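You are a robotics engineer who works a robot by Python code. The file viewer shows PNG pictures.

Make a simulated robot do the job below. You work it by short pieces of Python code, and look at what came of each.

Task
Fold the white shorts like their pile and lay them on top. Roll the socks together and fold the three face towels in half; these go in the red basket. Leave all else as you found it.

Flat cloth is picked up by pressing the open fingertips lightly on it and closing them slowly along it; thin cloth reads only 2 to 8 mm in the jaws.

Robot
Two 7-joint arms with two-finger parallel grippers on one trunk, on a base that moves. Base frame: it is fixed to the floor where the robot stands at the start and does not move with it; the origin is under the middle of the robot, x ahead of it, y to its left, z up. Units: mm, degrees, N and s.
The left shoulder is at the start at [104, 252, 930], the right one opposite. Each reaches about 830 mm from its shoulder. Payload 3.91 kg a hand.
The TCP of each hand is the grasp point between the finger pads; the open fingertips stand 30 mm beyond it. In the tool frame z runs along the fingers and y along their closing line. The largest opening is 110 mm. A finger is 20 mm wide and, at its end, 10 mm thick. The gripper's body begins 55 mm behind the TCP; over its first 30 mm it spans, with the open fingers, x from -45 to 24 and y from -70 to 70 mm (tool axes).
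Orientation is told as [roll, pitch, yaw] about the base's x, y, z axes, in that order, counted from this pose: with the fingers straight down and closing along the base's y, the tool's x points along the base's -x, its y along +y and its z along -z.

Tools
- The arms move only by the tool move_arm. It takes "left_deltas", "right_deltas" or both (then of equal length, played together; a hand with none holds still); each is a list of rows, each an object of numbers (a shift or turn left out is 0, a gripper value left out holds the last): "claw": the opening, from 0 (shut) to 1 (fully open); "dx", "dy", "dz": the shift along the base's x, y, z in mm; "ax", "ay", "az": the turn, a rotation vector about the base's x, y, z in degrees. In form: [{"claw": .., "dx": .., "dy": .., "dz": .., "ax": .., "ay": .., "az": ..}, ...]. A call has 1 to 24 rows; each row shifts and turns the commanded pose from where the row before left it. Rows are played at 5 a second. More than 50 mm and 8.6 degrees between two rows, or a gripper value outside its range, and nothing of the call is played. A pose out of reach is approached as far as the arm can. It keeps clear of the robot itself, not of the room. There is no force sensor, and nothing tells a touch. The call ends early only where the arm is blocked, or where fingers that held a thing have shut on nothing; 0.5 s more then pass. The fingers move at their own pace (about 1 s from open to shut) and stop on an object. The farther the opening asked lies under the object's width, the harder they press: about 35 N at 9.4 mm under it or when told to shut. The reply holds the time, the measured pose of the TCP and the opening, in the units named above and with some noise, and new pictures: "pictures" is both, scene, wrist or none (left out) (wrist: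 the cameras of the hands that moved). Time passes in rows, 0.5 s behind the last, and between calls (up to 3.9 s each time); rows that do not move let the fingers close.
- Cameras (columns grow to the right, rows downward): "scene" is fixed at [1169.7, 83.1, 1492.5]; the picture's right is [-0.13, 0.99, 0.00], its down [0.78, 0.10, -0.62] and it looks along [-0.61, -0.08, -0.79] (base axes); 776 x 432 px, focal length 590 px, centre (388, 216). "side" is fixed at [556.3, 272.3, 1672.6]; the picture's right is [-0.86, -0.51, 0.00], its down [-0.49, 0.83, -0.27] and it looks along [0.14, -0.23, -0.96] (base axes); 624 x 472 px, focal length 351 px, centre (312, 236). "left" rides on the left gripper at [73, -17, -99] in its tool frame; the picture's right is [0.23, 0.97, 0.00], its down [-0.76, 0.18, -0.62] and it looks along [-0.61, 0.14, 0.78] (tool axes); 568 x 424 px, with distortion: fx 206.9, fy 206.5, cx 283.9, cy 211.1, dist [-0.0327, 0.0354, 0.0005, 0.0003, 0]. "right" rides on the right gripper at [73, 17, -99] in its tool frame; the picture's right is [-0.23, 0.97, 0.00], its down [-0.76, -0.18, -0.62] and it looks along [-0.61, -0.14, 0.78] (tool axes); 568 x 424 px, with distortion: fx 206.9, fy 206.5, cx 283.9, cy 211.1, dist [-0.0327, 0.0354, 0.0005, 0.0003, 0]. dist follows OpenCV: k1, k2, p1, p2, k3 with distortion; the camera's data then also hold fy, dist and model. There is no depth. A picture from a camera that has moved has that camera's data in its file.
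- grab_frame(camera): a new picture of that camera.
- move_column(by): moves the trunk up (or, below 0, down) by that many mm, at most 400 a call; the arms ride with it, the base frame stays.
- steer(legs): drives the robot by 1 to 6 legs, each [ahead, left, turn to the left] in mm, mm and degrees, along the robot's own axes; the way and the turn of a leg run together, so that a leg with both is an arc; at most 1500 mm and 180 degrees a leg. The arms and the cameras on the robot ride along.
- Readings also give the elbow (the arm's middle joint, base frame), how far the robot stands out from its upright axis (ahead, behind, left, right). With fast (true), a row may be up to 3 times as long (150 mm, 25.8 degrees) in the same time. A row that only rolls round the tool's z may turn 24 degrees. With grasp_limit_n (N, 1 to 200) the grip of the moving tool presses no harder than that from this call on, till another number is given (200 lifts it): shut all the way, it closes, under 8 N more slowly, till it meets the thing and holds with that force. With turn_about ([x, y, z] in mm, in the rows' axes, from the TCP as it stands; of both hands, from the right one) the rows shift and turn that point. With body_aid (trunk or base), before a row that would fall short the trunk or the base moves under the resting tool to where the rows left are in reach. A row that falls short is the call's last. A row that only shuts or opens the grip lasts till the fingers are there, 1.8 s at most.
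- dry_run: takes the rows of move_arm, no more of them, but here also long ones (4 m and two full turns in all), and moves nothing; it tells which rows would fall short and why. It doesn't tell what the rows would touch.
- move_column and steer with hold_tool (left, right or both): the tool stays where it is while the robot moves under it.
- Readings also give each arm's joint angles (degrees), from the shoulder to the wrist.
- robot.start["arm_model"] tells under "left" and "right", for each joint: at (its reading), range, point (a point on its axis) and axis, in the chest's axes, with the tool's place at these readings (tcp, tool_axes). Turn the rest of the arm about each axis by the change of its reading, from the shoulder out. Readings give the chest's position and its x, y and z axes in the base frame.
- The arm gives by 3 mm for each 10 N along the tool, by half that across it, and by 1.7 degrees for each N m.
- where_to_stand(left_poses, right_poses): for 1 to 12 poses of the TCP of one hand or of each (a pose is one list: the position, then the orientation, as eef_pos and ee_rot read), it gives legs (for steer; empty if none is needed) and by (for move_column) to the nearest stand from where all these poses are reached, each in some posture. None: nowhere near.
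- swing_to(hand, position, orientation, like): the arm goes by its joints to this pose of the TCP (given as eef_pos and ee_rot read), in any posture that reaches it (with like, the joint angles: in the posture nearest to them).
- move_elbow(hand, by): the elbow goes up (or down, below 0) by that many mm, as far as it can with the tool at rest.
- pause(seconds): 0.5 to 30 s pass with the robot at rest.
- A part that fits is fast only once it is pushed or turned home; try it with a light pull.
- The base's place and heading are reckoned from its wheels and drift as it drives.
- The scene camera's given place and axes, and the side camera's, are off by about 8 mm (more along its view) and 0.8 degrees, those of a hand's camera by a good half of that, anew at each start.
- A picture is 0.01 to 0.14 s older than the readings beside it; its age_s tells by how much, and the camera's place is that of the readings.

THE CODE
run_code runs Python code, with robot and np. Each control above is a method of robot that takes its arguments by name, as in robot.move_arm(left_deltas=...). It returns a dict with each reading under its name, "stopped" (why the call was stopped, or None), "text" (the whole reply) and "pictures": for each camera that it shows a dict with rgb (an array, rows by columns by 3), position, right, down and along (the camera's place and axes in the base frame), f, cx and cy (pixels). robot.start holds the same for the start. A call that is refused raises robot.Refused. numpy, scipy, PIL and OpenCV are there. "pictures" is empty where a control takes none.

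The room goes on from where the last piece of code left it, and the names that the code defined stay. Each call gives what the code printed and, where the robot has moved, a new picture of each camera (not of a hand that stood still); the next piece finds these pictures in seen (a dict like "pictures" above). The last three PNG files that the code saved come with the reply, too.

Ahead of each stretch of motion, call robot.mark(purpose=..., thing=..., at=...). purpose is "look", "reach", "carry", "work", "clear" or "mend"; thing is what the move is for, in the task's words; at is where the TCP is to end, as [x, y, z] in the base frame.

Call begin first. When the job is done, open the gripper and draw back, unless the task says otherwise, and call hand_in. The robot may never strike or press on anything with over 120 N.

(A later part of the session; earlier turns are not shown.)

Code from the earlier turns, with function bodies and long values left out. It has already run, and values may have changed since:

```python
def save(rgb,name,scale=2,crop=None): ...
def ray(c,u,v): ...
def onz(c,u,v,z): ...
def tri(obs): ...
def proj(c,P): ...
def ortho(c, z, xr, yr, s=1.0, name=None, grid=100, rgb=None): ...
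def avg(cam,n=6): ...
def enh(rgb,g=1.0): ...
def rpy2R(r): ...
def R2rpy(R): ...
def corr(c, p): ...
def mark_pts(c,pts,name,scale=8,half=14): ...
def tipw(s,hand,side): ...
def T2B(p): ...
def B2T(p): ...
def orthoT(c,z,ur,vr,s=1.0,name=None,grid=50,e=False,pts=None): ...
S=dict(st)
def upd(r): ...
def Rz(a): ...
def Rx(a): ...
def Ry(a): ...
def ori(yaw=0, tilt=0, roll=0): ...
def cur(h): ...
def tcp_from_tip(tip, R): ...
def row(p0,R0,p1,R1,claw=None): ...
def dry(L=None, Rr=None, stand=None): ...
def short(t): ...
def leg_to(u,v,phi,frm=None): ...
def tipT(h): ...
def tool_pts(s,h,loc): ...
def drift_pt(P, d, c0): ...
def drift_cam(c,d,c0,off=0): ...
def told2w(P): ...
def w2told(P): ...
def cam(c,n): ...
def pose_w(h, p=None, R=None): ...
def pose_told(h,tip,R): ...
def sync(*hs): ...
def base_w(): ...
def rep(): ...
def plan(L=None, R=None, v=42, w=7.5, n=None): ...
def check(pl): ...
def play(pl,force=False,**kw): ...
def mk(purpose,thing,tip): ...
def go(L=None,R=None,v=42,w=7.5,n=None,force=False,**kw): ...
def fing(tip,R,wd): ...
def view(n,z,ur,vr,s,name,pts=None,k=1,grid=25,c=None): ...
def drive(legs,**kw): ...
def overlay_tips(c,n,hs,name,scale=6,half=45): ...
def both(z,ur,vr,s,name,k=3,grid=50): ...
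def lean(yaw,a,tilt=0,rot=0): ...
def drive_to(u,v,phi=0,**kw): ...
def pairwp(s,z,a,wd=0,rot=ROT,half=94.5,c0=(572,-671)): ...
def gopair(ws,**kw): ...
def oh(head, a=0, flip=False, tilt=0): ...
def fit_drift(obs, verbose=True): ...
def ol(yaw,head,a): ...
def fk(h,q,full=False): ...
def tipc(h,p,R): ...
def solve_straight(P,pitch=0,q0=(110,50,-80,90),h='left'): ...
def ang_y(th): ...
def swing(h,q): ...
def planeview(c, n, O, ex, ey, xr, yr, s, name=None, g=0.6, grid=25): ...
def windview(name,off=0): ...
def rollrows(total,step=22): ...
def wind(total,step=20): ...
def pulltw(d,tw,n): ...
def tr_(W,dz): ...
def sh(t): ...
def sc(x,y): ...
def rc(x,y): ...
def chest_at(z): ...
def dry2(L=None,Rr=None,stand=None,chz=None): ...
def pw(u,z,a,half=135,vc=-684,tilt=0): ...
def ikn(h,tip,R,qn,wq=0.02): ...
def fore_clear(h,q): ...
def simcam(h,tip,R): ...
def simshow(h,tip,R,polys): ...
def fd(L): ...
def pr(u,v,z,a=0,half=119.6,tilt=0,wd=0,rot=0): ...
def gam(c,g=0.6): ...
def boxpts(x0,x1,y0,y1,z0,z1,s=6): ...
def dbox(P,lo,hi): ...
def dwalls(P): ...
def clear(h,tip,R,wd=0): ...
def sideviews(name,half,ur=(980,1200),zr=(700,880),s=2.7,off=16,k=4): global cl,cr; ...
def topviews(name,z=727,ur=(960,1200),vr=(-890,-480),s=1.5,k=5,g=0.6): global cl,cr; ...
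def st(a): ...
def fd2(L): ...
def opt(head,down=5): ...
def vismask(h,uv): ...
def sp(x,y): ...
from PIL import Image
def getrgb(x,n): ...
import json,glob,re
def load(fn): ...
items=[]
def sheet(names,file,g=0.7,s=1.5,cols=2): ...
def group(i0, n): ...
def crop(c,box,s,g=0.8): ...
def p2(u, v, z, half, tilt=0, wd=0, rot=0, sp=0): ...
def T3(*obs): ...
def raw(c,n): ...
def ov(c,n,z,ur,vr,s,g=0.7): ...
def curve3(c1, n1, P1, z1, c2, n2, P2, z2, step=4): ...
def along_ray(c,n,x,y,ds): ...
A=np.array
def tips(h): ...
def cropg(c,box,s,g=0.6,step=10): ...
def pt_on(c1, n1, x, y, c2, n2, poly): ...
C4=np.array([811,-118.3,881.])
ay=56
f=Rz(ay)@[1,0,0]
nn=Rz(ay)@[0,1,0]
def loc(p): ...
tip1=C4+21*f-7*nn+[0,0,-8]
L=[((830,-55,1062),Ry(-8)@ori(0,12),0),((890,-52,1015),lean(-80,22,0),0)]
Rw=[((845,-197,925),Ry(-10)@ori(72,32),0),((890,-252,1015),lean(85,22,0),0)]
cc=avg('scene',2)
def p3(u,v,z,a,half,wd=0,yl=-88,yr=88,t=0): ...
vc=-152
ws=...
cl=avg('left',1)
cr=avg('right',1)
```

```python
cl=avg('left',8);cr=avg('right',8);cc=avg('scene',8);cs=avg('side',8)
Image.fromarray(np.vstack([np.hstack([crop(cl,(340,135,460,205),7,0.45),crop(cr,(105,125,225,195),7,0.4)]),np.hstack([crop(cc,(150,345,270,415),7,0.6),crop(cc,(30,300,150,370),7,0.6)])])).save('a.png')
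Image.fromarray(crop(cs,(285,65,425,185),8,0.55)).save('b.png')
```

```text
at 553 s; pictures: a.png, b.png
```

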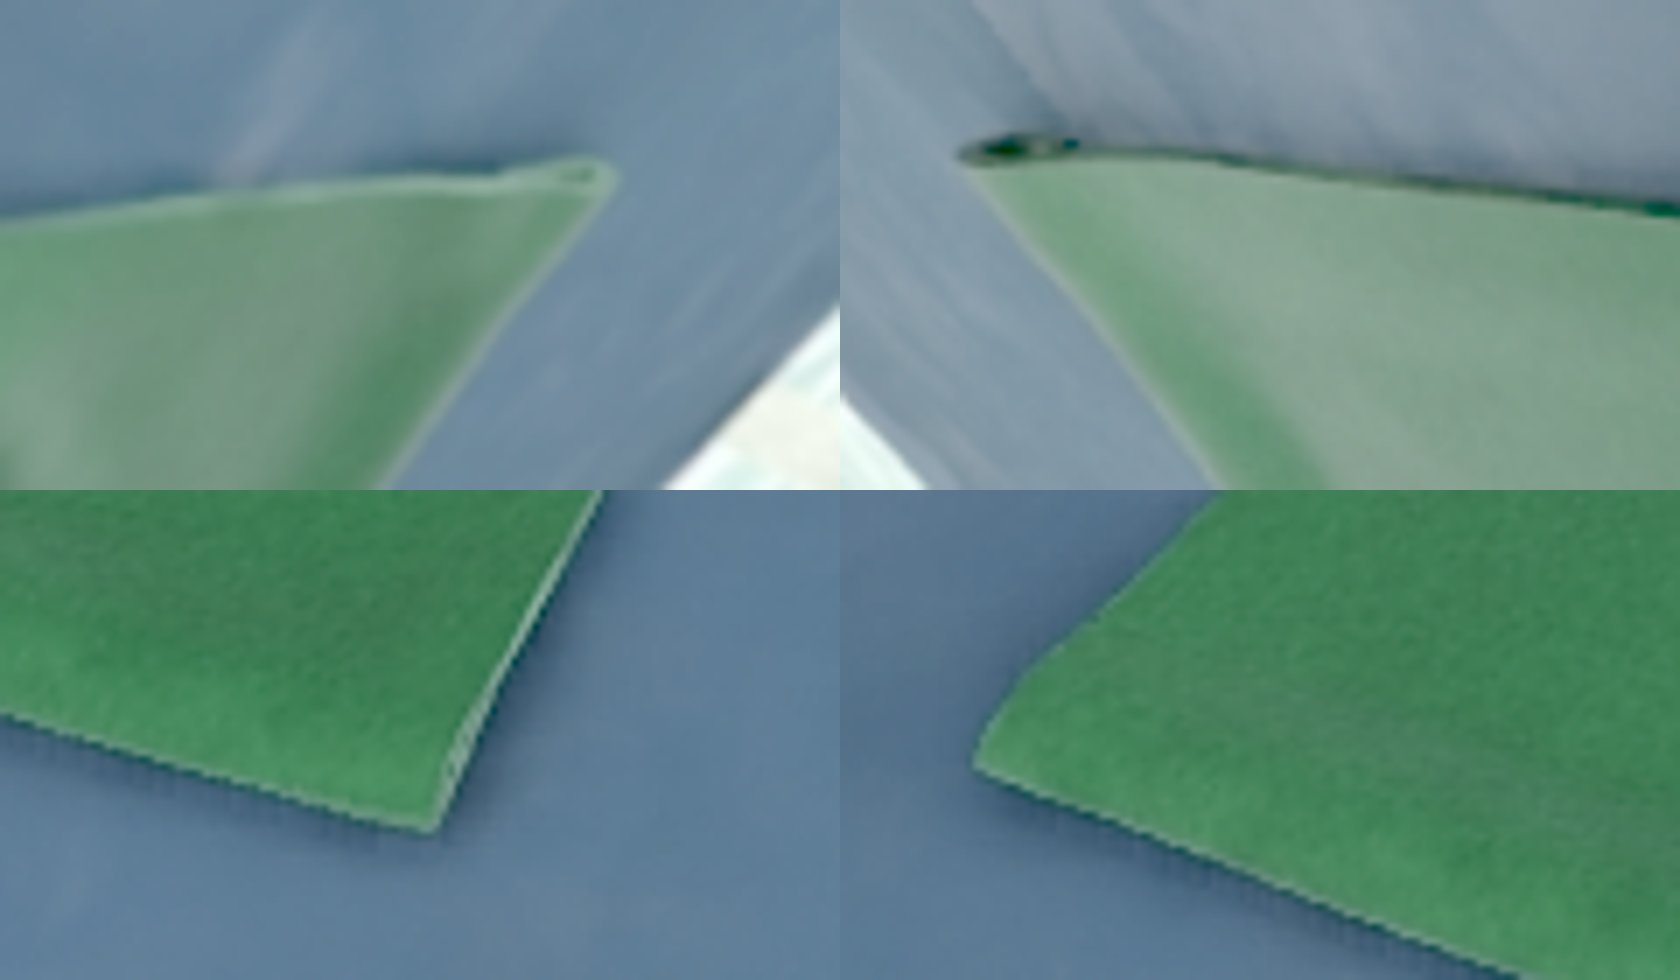

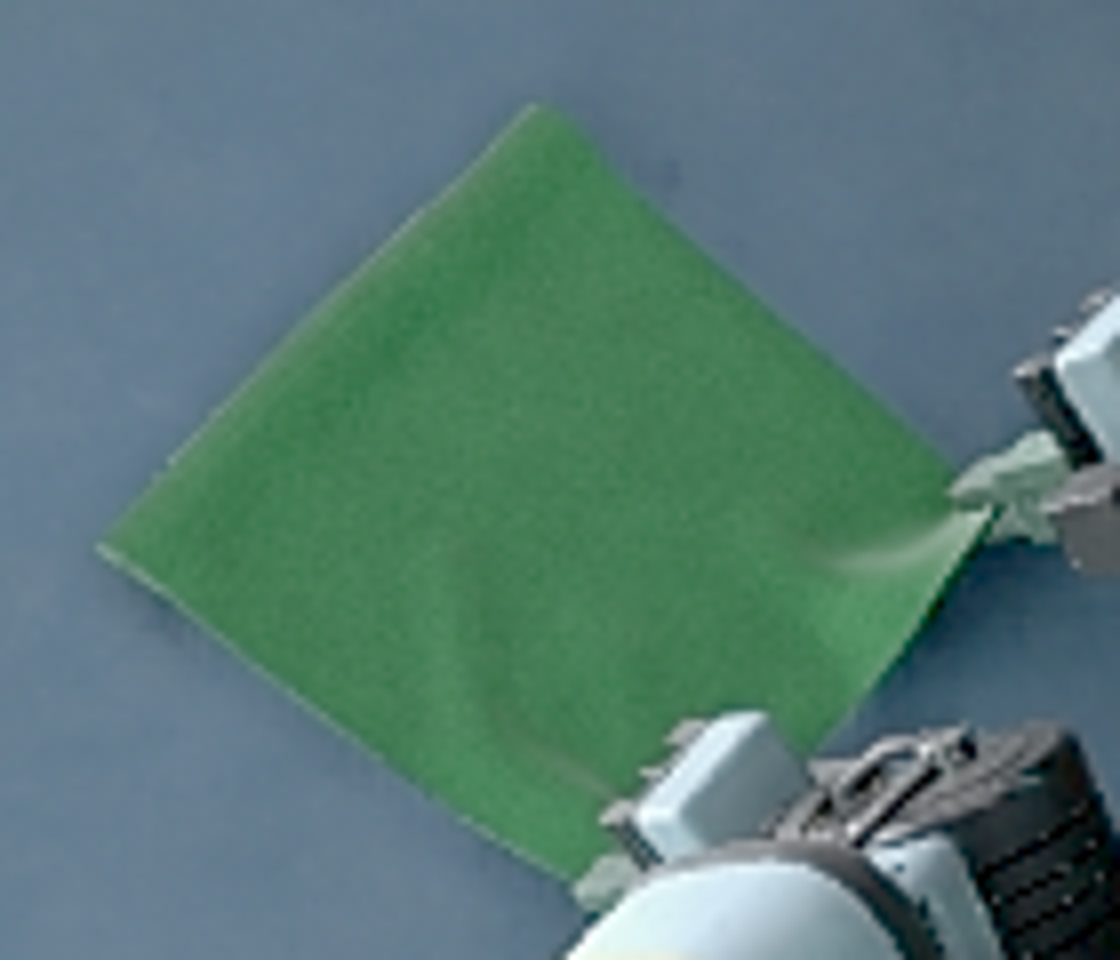

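```python
ws=[p3(625,vc,732,22,109),p3(580,vc,731,10,110)]
mk('work','green face towel',(580,vc,731))
ok=gopair(ws,v=22)
rep()
both(725,(540,920),(-330,30),2.2,'b.png',k=2)
```

```text
t 554.4 stopped None base [ 196.6 -178.7   -0.6] chest z 1036.2
left tip [580.4 -41.1 731.6] meas-cmd [0.4 0.9 0.6] rpy [ 10.2  -0.3 -88.2] w 3.6 q [121, 40, -104, 137, 66, -83, 12] elb [ 531.  294. 1000.]
right tip [ 579.8 -261.6  732.1] meas-cmd [-0.2  0.4  1.1] rpy [-10.   -0.5  88.1] w 2.8 q [126, 27, -107, 131, 71, -80, 18] elb [ 656. -521. 1026.]
at 554 s; pictures: scene, right, left, side, b.png
```

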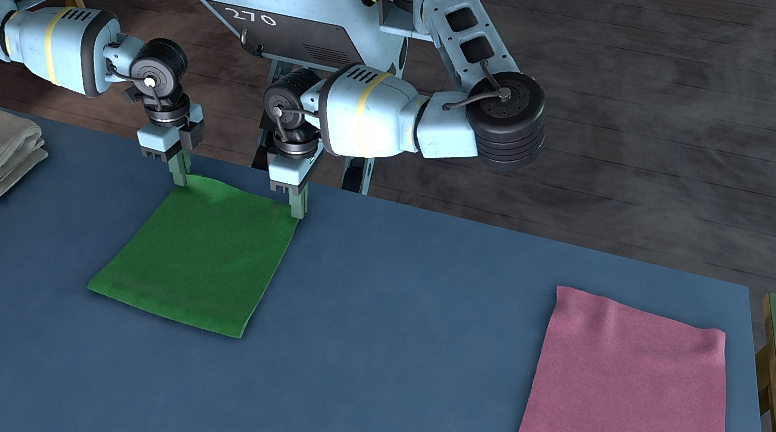

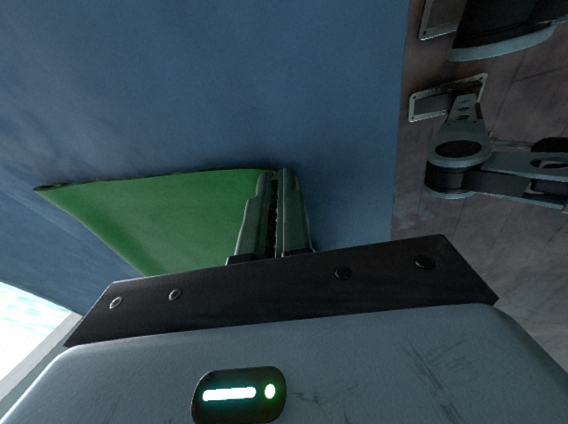

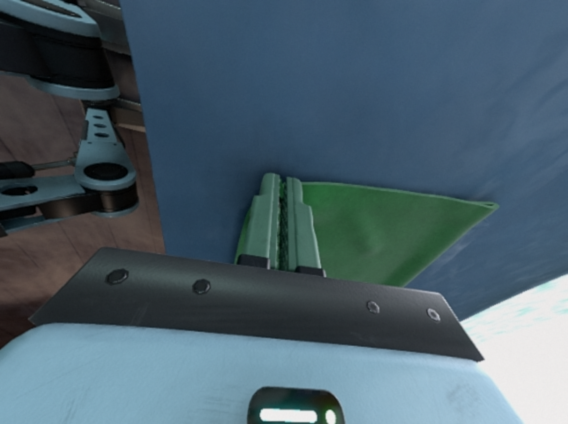

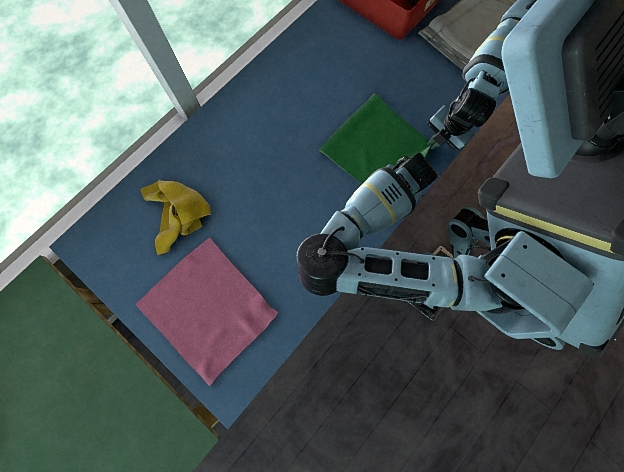

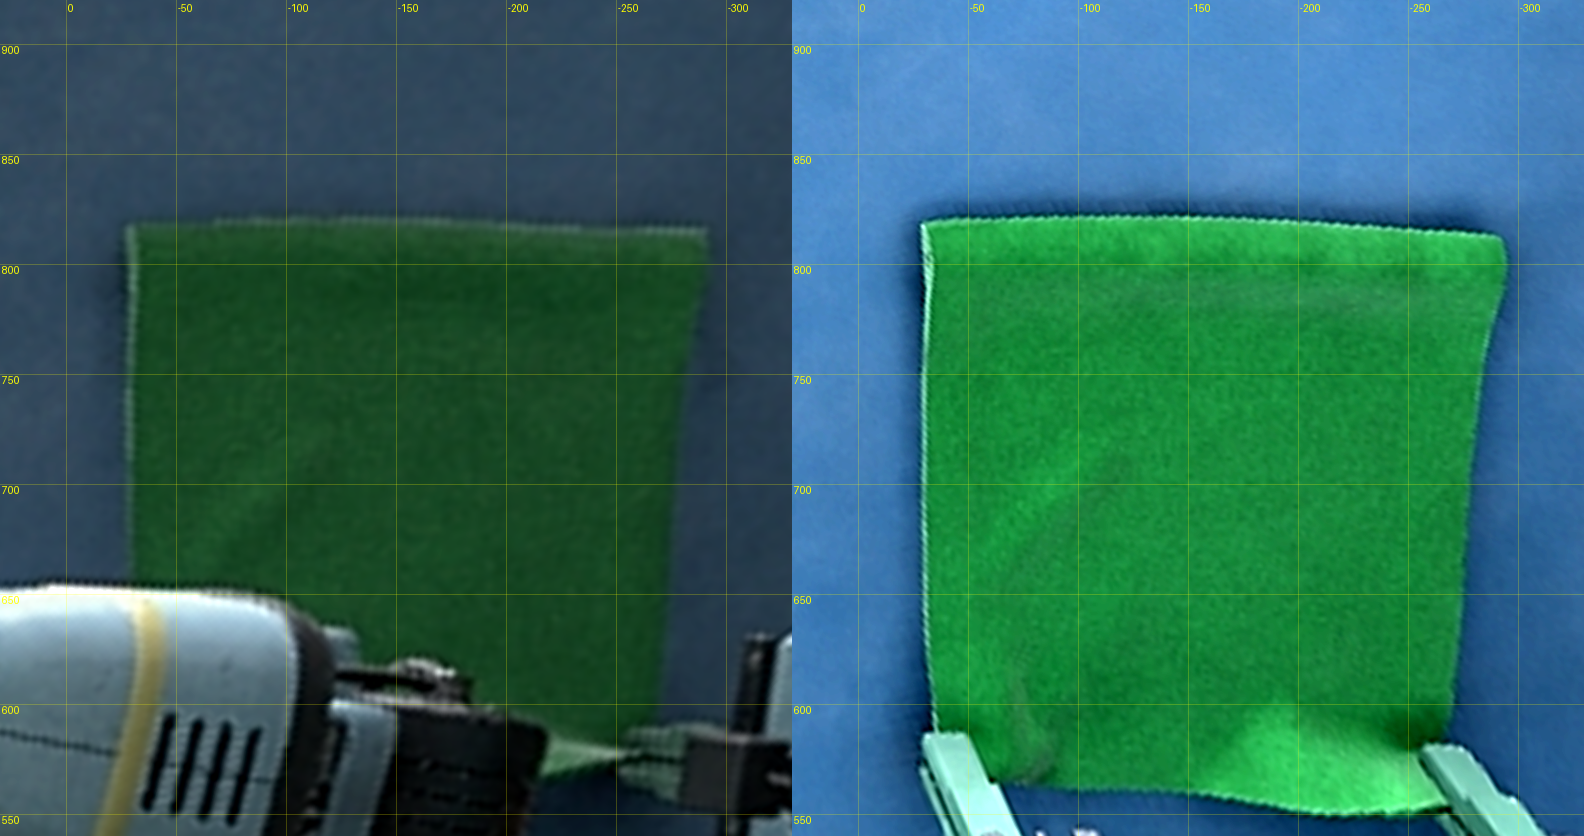

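```python
mk('clear','green face towel',(640,vc,900))
ws=[p3(574,vc,731,12,112,30),p3(556,vc,748,12,124,40),p3(590,vc,820,10,140,44),p3(660,vc,900,12,150,44)]
ok=gopair(ws,v=[20,16,35,40],n=[4,2,2,3])
rep()
cl=avg('left',6);cr=avg('right',6)
both(725,(540,920),(-330,30),2.2,'b.png',k=3)
Image.fromarray(np.hstack([view('left',725,(540,860),(-330,30),2.2,None,c=gam(cl,0.6),grid=20),view('right',725,(540,860),(-330,30),2.2,None,c=gam(cr,0.6),grid=20)])).save('a.png')
```

```text
t 557.3 stopped None base [ 196.6 -178.7   -0.6] chest z 1035.5
left tip [660.4  -1.4 900.8] meas-cmd [0.4 0.6 0.8] rpy [ 11.8  -0.5 -87.9] w 44.2 q [139, 47, -90, 125, 93, -91, -10] elb [ 497.  320. 1087.]
right tip [ 660.2 -301.   901.1] meas-cmd [0.2 1.  1.1] rpy [-11.6  -0.6  87.8] w 43.0 q [143, 36, -94, 120, 96, -88, -4] elb [ 625. -570. 1116.]
at 557 s; pictures: scene, right, left, side, b.png, a.png
```

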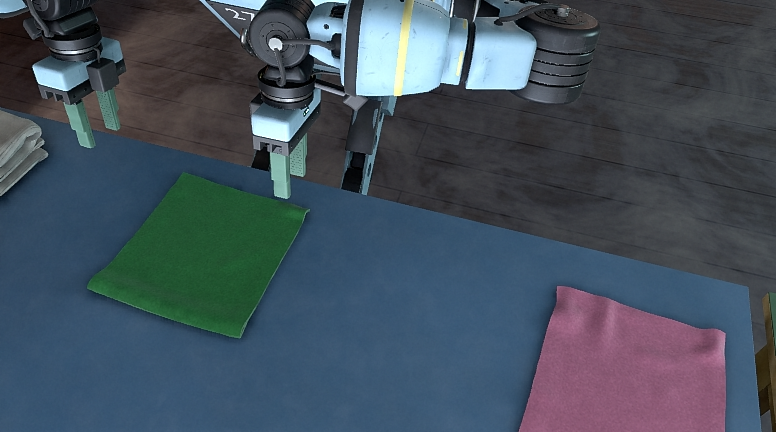

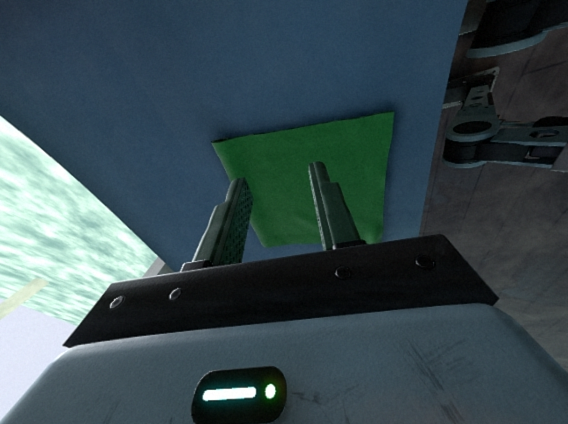

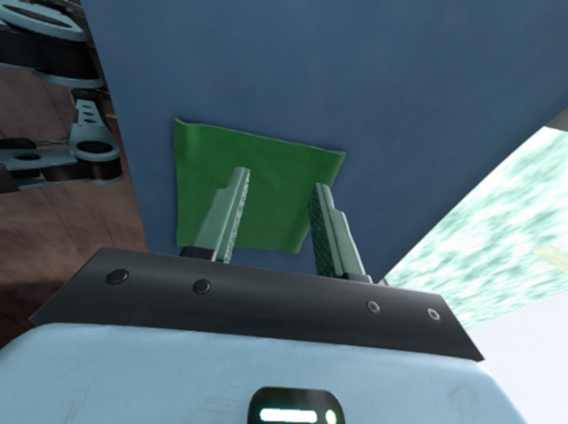

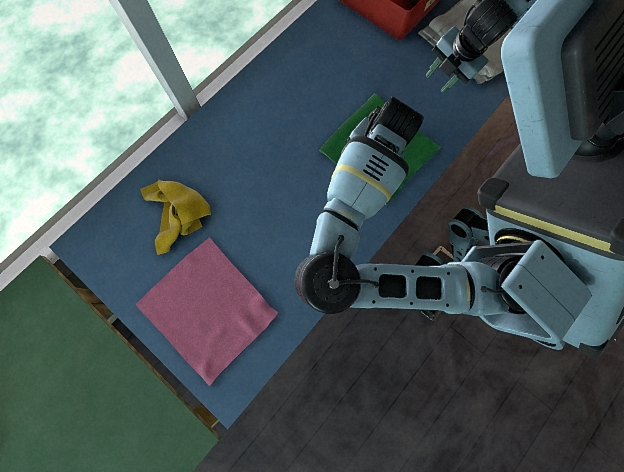

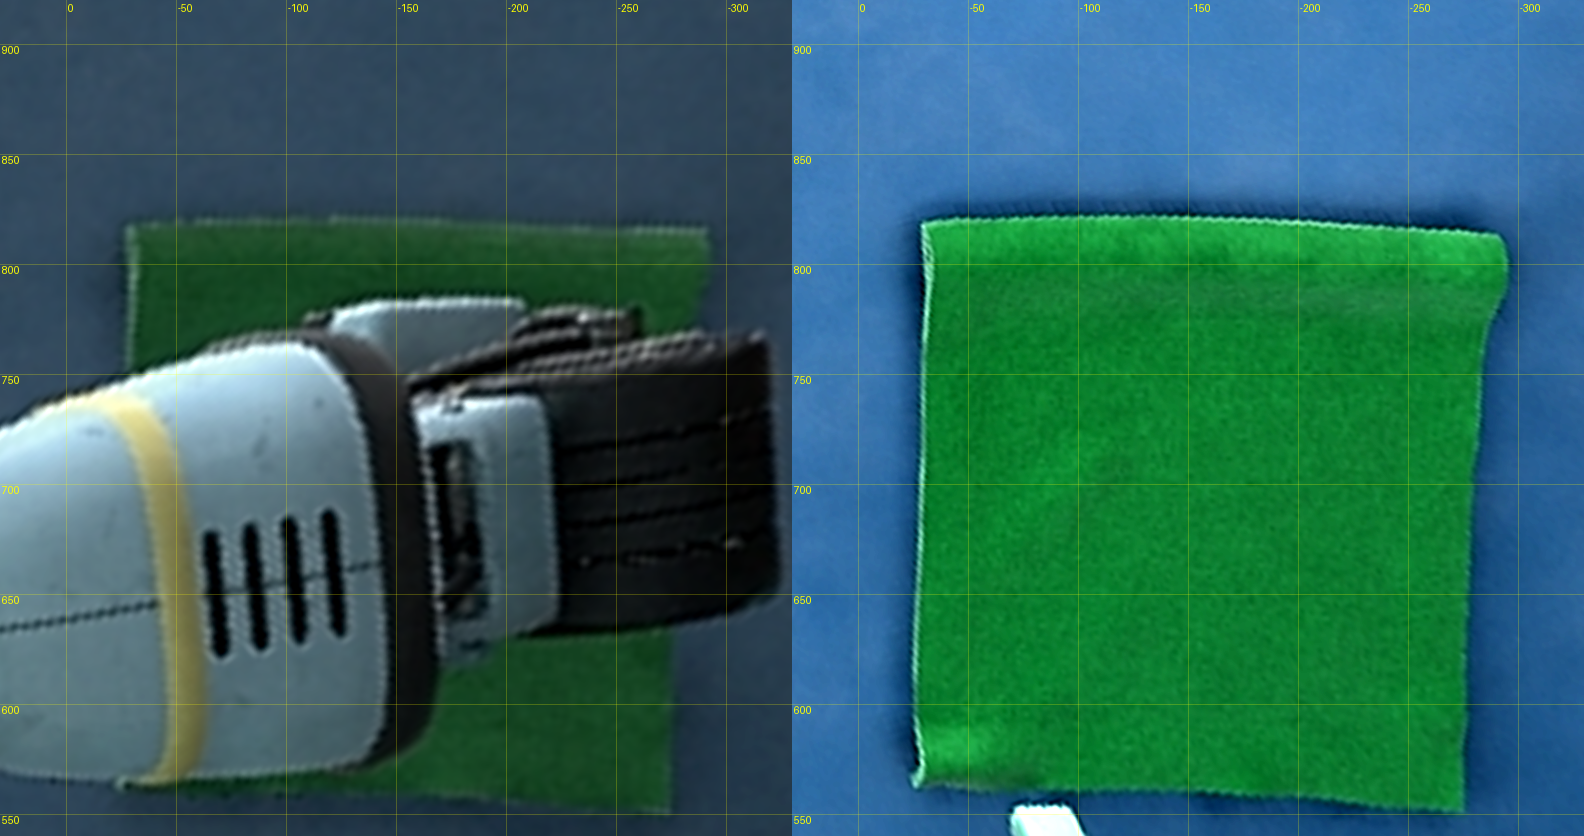

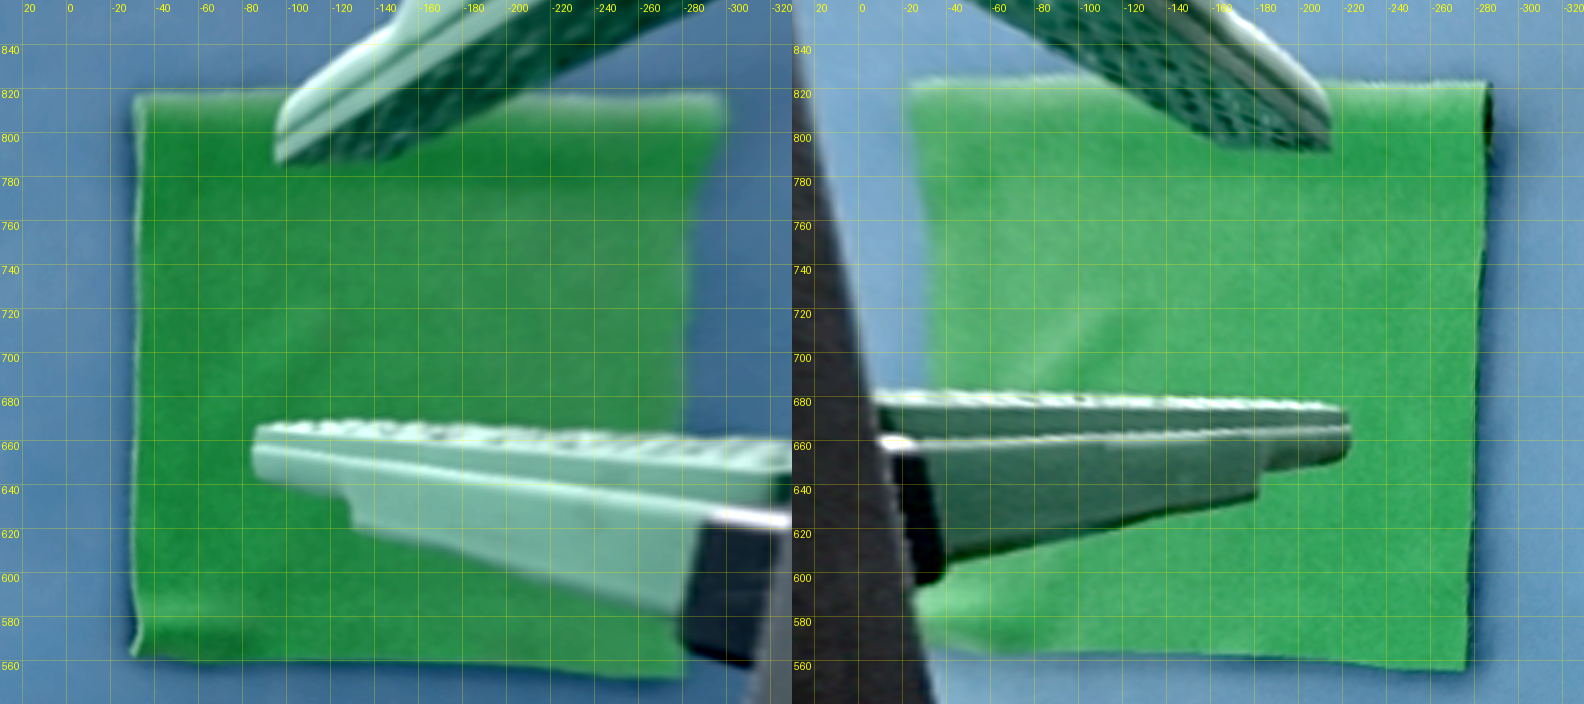

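```python
def reindex():
    global items
    items=[]
    for fn in glob.glob('pics/*.json'):
        m=re.match(r'pics/(\d+)_(\w+)\.json',fn)
        if m.group(2) in('left','right'): items.append((int(m.group(1)),m.group(2),json.load(open(fn))))
    items.sort(key=lambda x:(x[0],x[1]))
reindex();last={};idx=[]
for i,n,j in items[-120:]:
    p=B2T(cam(j,n)['position'])
    if n in last and np.linalg.norm(p-last[n])<5: continue
    last[n]=p;print(i,n,np.round(p));idx.append((i,n,p))
gl=group([i for i,n,p in idx if n=='left' and p[2]<870][-2],'left');gr=group([i for i,n,p in idx if n=='right' and p[2]<870][-2],'right');print(gl['n'],gr['n'])
ex=A([1,0,0.]);ez=A([0,0,1.])
Image.fromarray(np.vstack([planeview(gl,'left',A([0,-31,0.]),ex,ez,(780,930),(705,760),8,None,0.6,10),planeview(gr,'right',A([0,-286,0.]),ex,ez,(780,930),(705,760),8,None,0.5,10)])).save('a.png')
```

```text
1761 left [ 646. 1419.  894.]
1761 right [ 721. 1202.  918.]
1766 left [ 664. 1383. 1172.]
1769 right [ 751. 1014.  872.]
1794 left [ 574. -103. 1172.]
1796 right [ 665. -472.  872.]
1836 right [ 598. -231.  916.]
1839 left [ 765. -182. 1169.]
1866 right [ 705. -247.  888.]
1875 right [ 727. -210.  884.]
1882 left [ 819.   23. 1119.]
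1884 right [ 818. -321. 1122.]
1891 left [590.  33. 828.]
1892 right [ 581. -329.  827.]
1936 left [543.  37. 849.]
1936 right [ 534. -333.  851.]
1939 left [ 619.   76. 1017.]
1945 right [ 611. -372. 1019.]
10 10
at 557 s; pictures: a.png
```

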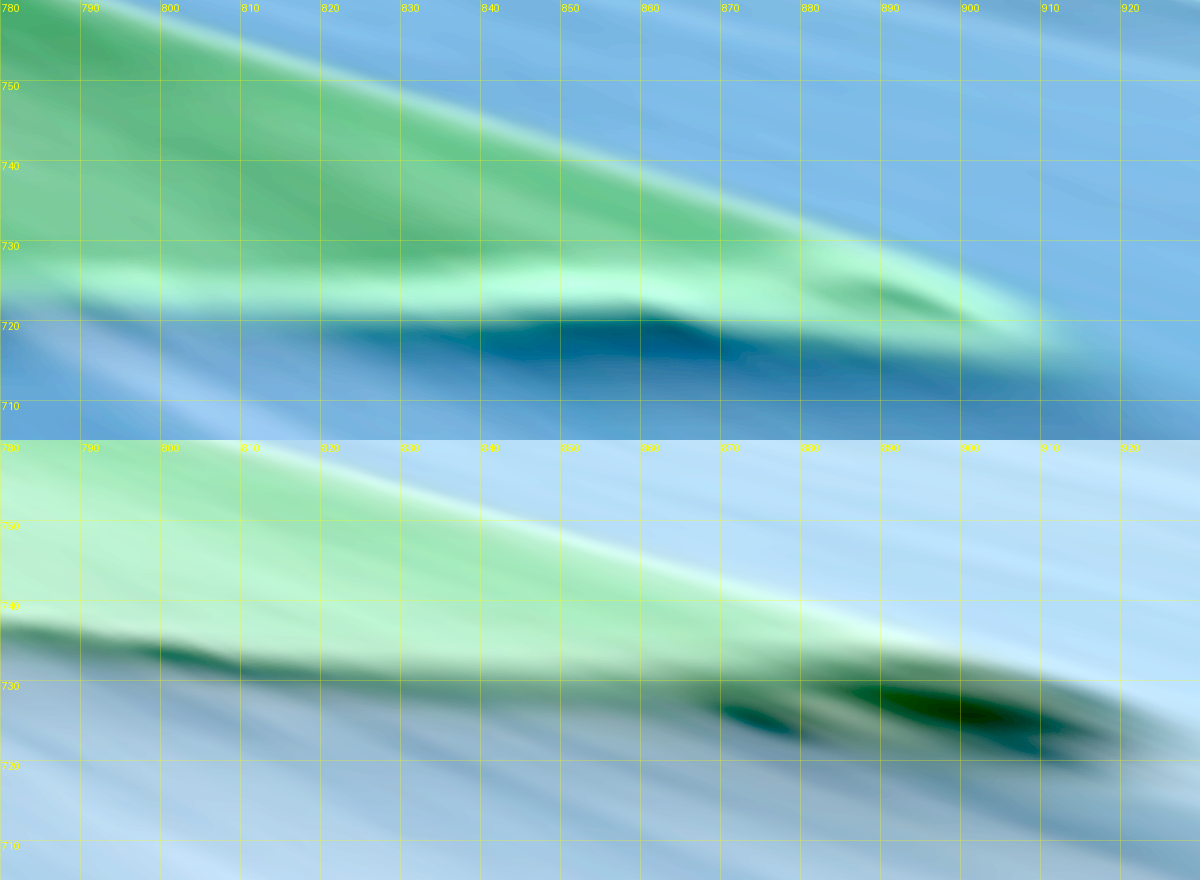

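```python
gl=group(1339,'left');gr=group(1344,'right');print(gl['n'],gr['n'])
Image.fromarray(np.hstack([crop(gl,(180,0,420,260),3.6,0.5),crop(gr,(130,0,370,260),3.6,0.5)])).save('a.png')
last={}
for i,n,j in items:
    if not 830<i<990: continue
    p=B2T(np.array(j['position']))
    if n in last and np.linalg.norm(p-last[n])<10: continue
    last[n]=p;print(i,n,np.round(p))
sheet(['1326_left','1331_right','1305_right','1313_left'],'b.png',0.55)
```

```text
7 32
836 left [ 712. -404. 1100.]
836 right [ 728. -794. 1105.]
862 right [1023. -830. 1047.]
870 left [ 994. -464. 1041.]
883 left [1067. -455.  904.]
887 right [1096. -821.  909.]
894 left [1013. -461.  859.]
899 right [1040. -823.  865.]
909 left [1006. -475.  856.]
914 right [1033. -812.  861.]
934 left [ 970. -451.  992.]
939 right [1002. -841.  997.]
949 right [1069. -694.  932.]
955 left [ 812. -382. 1035.]
960 right [1068. -696.  865.]
968 right [ 955. -711.  876.]
981 right [ 954. -747. 1010.]
at 557 s; pictures: a.png, b.png
```

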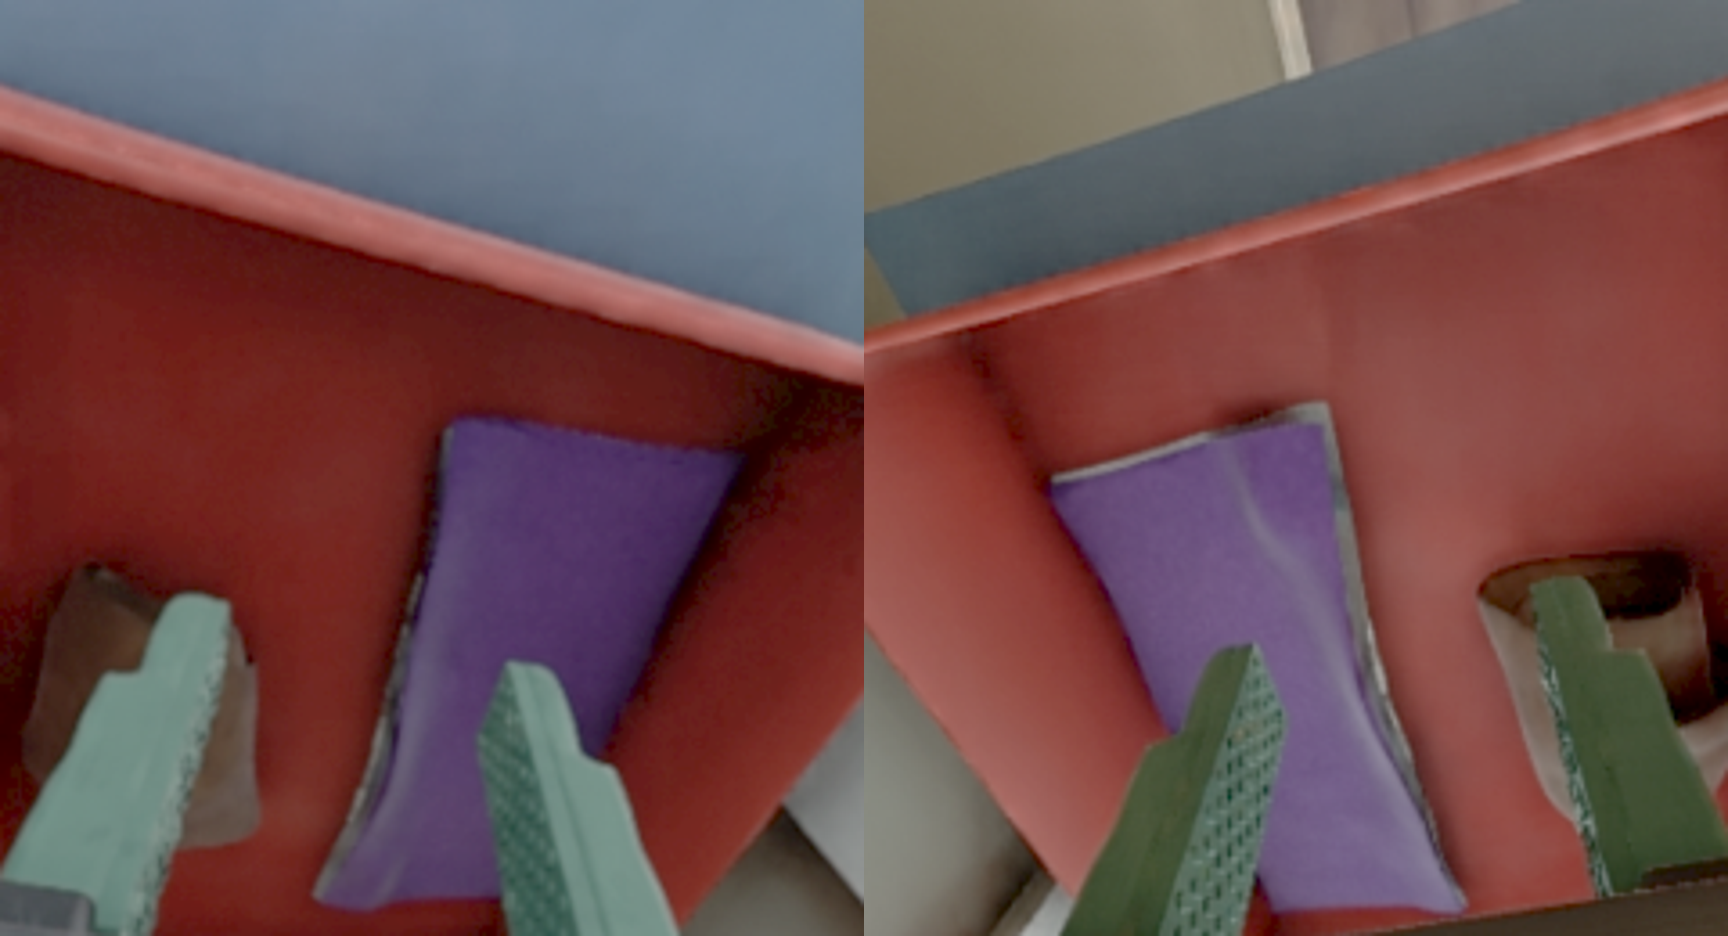

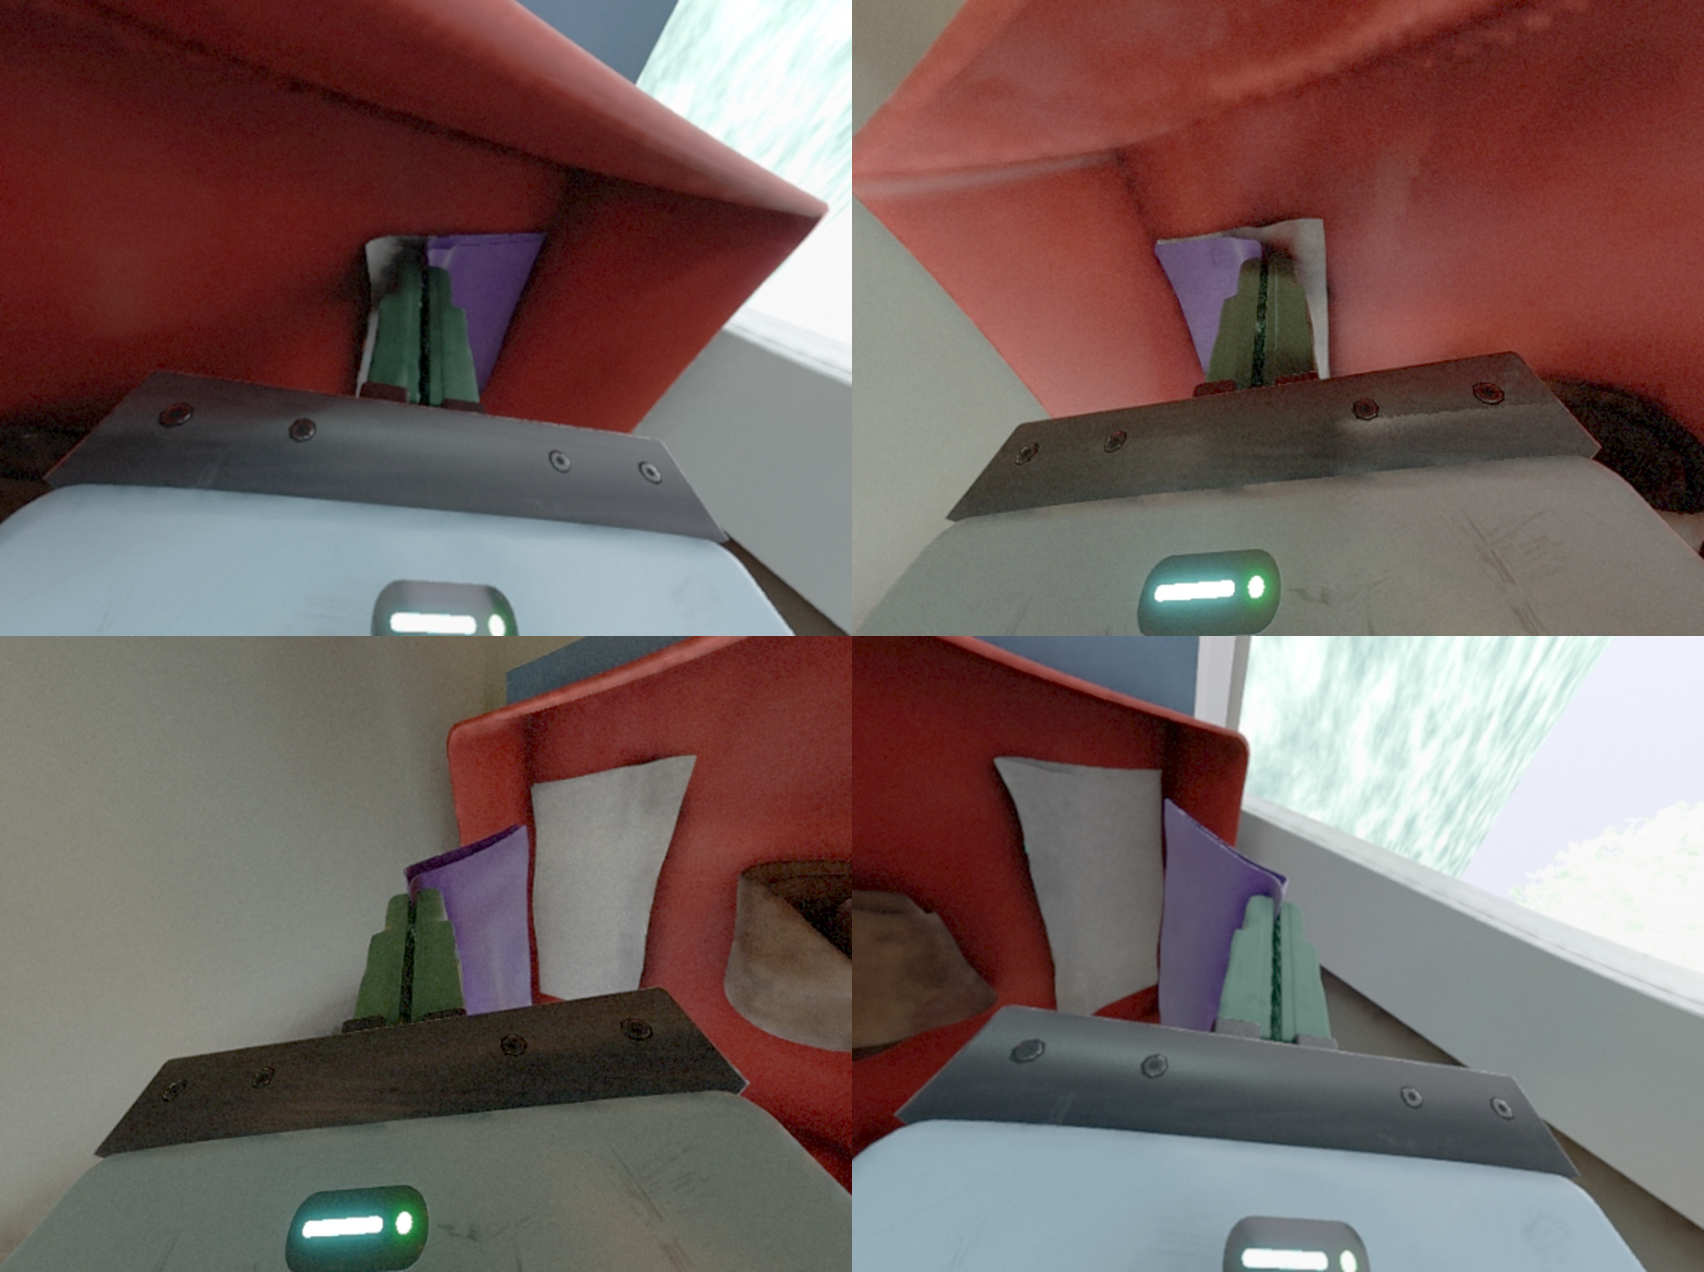

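```python
print(S['stands out'],S['trunk travel left (down, up)'])
for chz in(1036,980,940):
  for bu in(300,320,340):
    res=[]
    for a in(0,4,8,12,16):
        w=pr(1052,-678,733,a,112,-6)
        res.append(sh(dry2(L=[w[0]],Rr=[w[1]],stand=(bu,-650,0),chz=chz))[:2])
    print(chz,bu,res)
for a,t,hf in[(4,-6,112),(4,0,112),(4,0,100),(4,-6,120),(10,-6,112)]:
    w=pr(1052,-678,733,a,hf,t);print(a,t,hf,clear('left',w[0][0],w[0][1],30),clear('right',w[1][0],w[1][1],30))
```

```text
[500.0, 320.0, 540.0, 490.0] [-285.0, 229.0]
1036 300 ['le', 'le', 'le', 'le', 'OK']
1036 320 ['le', 'le', 'le', 'OK', 'OK']
1036 340 ['le', 'OK', 'OK', 'OK', 'OK']
980 300 ['le', 'le', 'le', 'OK', 'OK']
980 320 ['le', 'le', 'OK', 'OK', 'OK']
980 340 ['OK', 'OK', 'OK', 'OK', 'OK']
940 300 ['le', 'le', 'OK', 'OK', 'OK']
940 320 ['le', 'OK', 'OK', 'OK', 'OK']
940 340 ['OK', 'OK', 'OK', 'OK', 'OK']
4 -6 112 {'body': 51, 'cam': 29, 'fing': 56, 'cyl': 60, 'wrist': 102, 'roll': 37, 'low': 731, 'umax': 1079} {'body': 52, 'cam': 30, 'fing': 64, 'cyl': 66, 'wrist': 106, 'roll': 37, 'low': 731, 'umax': 1079}
4 0 112 {'body': 42, 'cam': 21, 'fing': 56, 'cyl': 47, 'wrist': 90, 'roll': 41, 'low': 731, 'umax': 1079} {'body': 50, 'cam': 20, 'fing': 64, 'cyl': 53, 'wrist': 94, 'roll': 41, 'low': 731, 'umax': 1079}
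4 0 100 {'body': 52, 'cam': 20, 'fing': 68, 'cyl': 56, 'wrist': 96, 'roll': 39, 'low': 731, 'umax': 1079} {'body': 52, 'cam': 21, 'fing': 76, 'cyl': 63, 'wrist': 100, 'roll': 37, 'low': 731, 'umax': 1079}
4 -6 120 {'body': 43, 'cam': 29, 'fing': 48, 'cyl': 54, 'wrist': 97, 'roll': 37, 'low': 731, 'umax': 1079} {'body': 51, 'cam': 29, 'fing': 56, 'cyl': 60, 'wrist': 102, 'roll': 37, 'low': 731, 'umax': 1079}
10 -6 112 {'body': 51, 'cam': 25, 'fing': 56, 'cyl': 58, 'wrist': 99, 'roll': 28, 'low': 728, 'umax': 1079} {'body': 59, 'cam': 26, 'fing': 64, 'cyl': 65, 'wrist': 104, 'roll': 28, 'low': 728, 'umax': 1079}
at 557 s; pictures: scene, side
```

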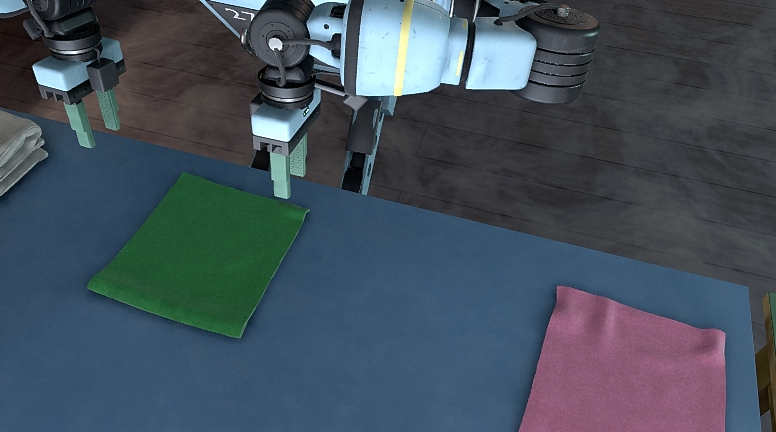

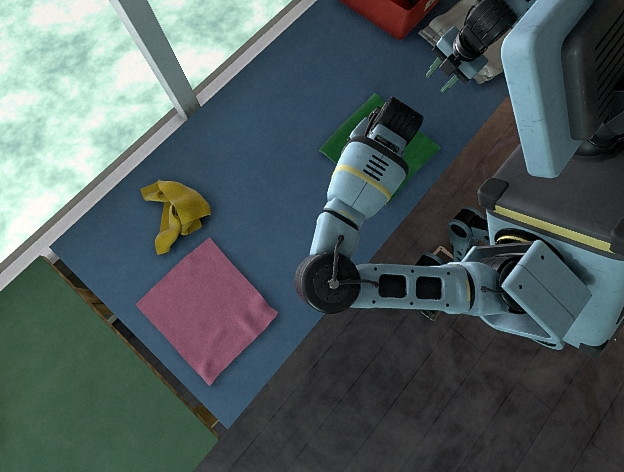

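```python
mk('mend','purple cloth (not a face towel)',(1015,-566,900))
drive_to(325,-645,0)
rep()
ok=gopair([pr(900,-660,905,12,135,-2,40),pr(1020,-678,895,12,114,-6,30)],v=42)
rep()
topviews('a.png',z=729,ur=(860,1200),vr=(-890,-480),s=2)
```

```text
t 561.7 stopped None base [ 321.3 -639.8    0.3] chest z 1035.7
left tip [ 784.6 -453.6  900.5] meas-cmd [0. 0. 0.] rpy [ 12.1  -0.4 -87.2] w 44.2 q [139, 47, -90, 125, 93, -91, -10] elb [ 668. -116. 1087.]
right tip [ 788.  -753.9  900.9] meas-cmd [0. 0. 0.] rpy [-11.7  -0.6  88.5] w 43.0 q [143, 36, -94, 120, 96, -88, -4] elb [  806. -1006.  1116.]
t 564.1 stopped None base [ 321.2 -639.6    0.3] chest z 1036.1
left tip [1020.  -563.2  894.5] meas-cmd [-0.   0.8 -0.5] rpy [ 12.    5.8 -88.7] w 29.4 q [134, 4, -93, 49, 86, -90, -45] elb [ 785. -335. 1079.]
right tip [1019.5 -792.2  894.5] meas-cmd [-0.5 -0.2 -0.5] rpy [-11.8   6.   88.9] w 29.2 q [137, 17, -97, 60, 90, -88, -47] elb [ 842. -898. 1091.]
at 564 s; pictures: scene, right, left, side, a.png, w.png
```

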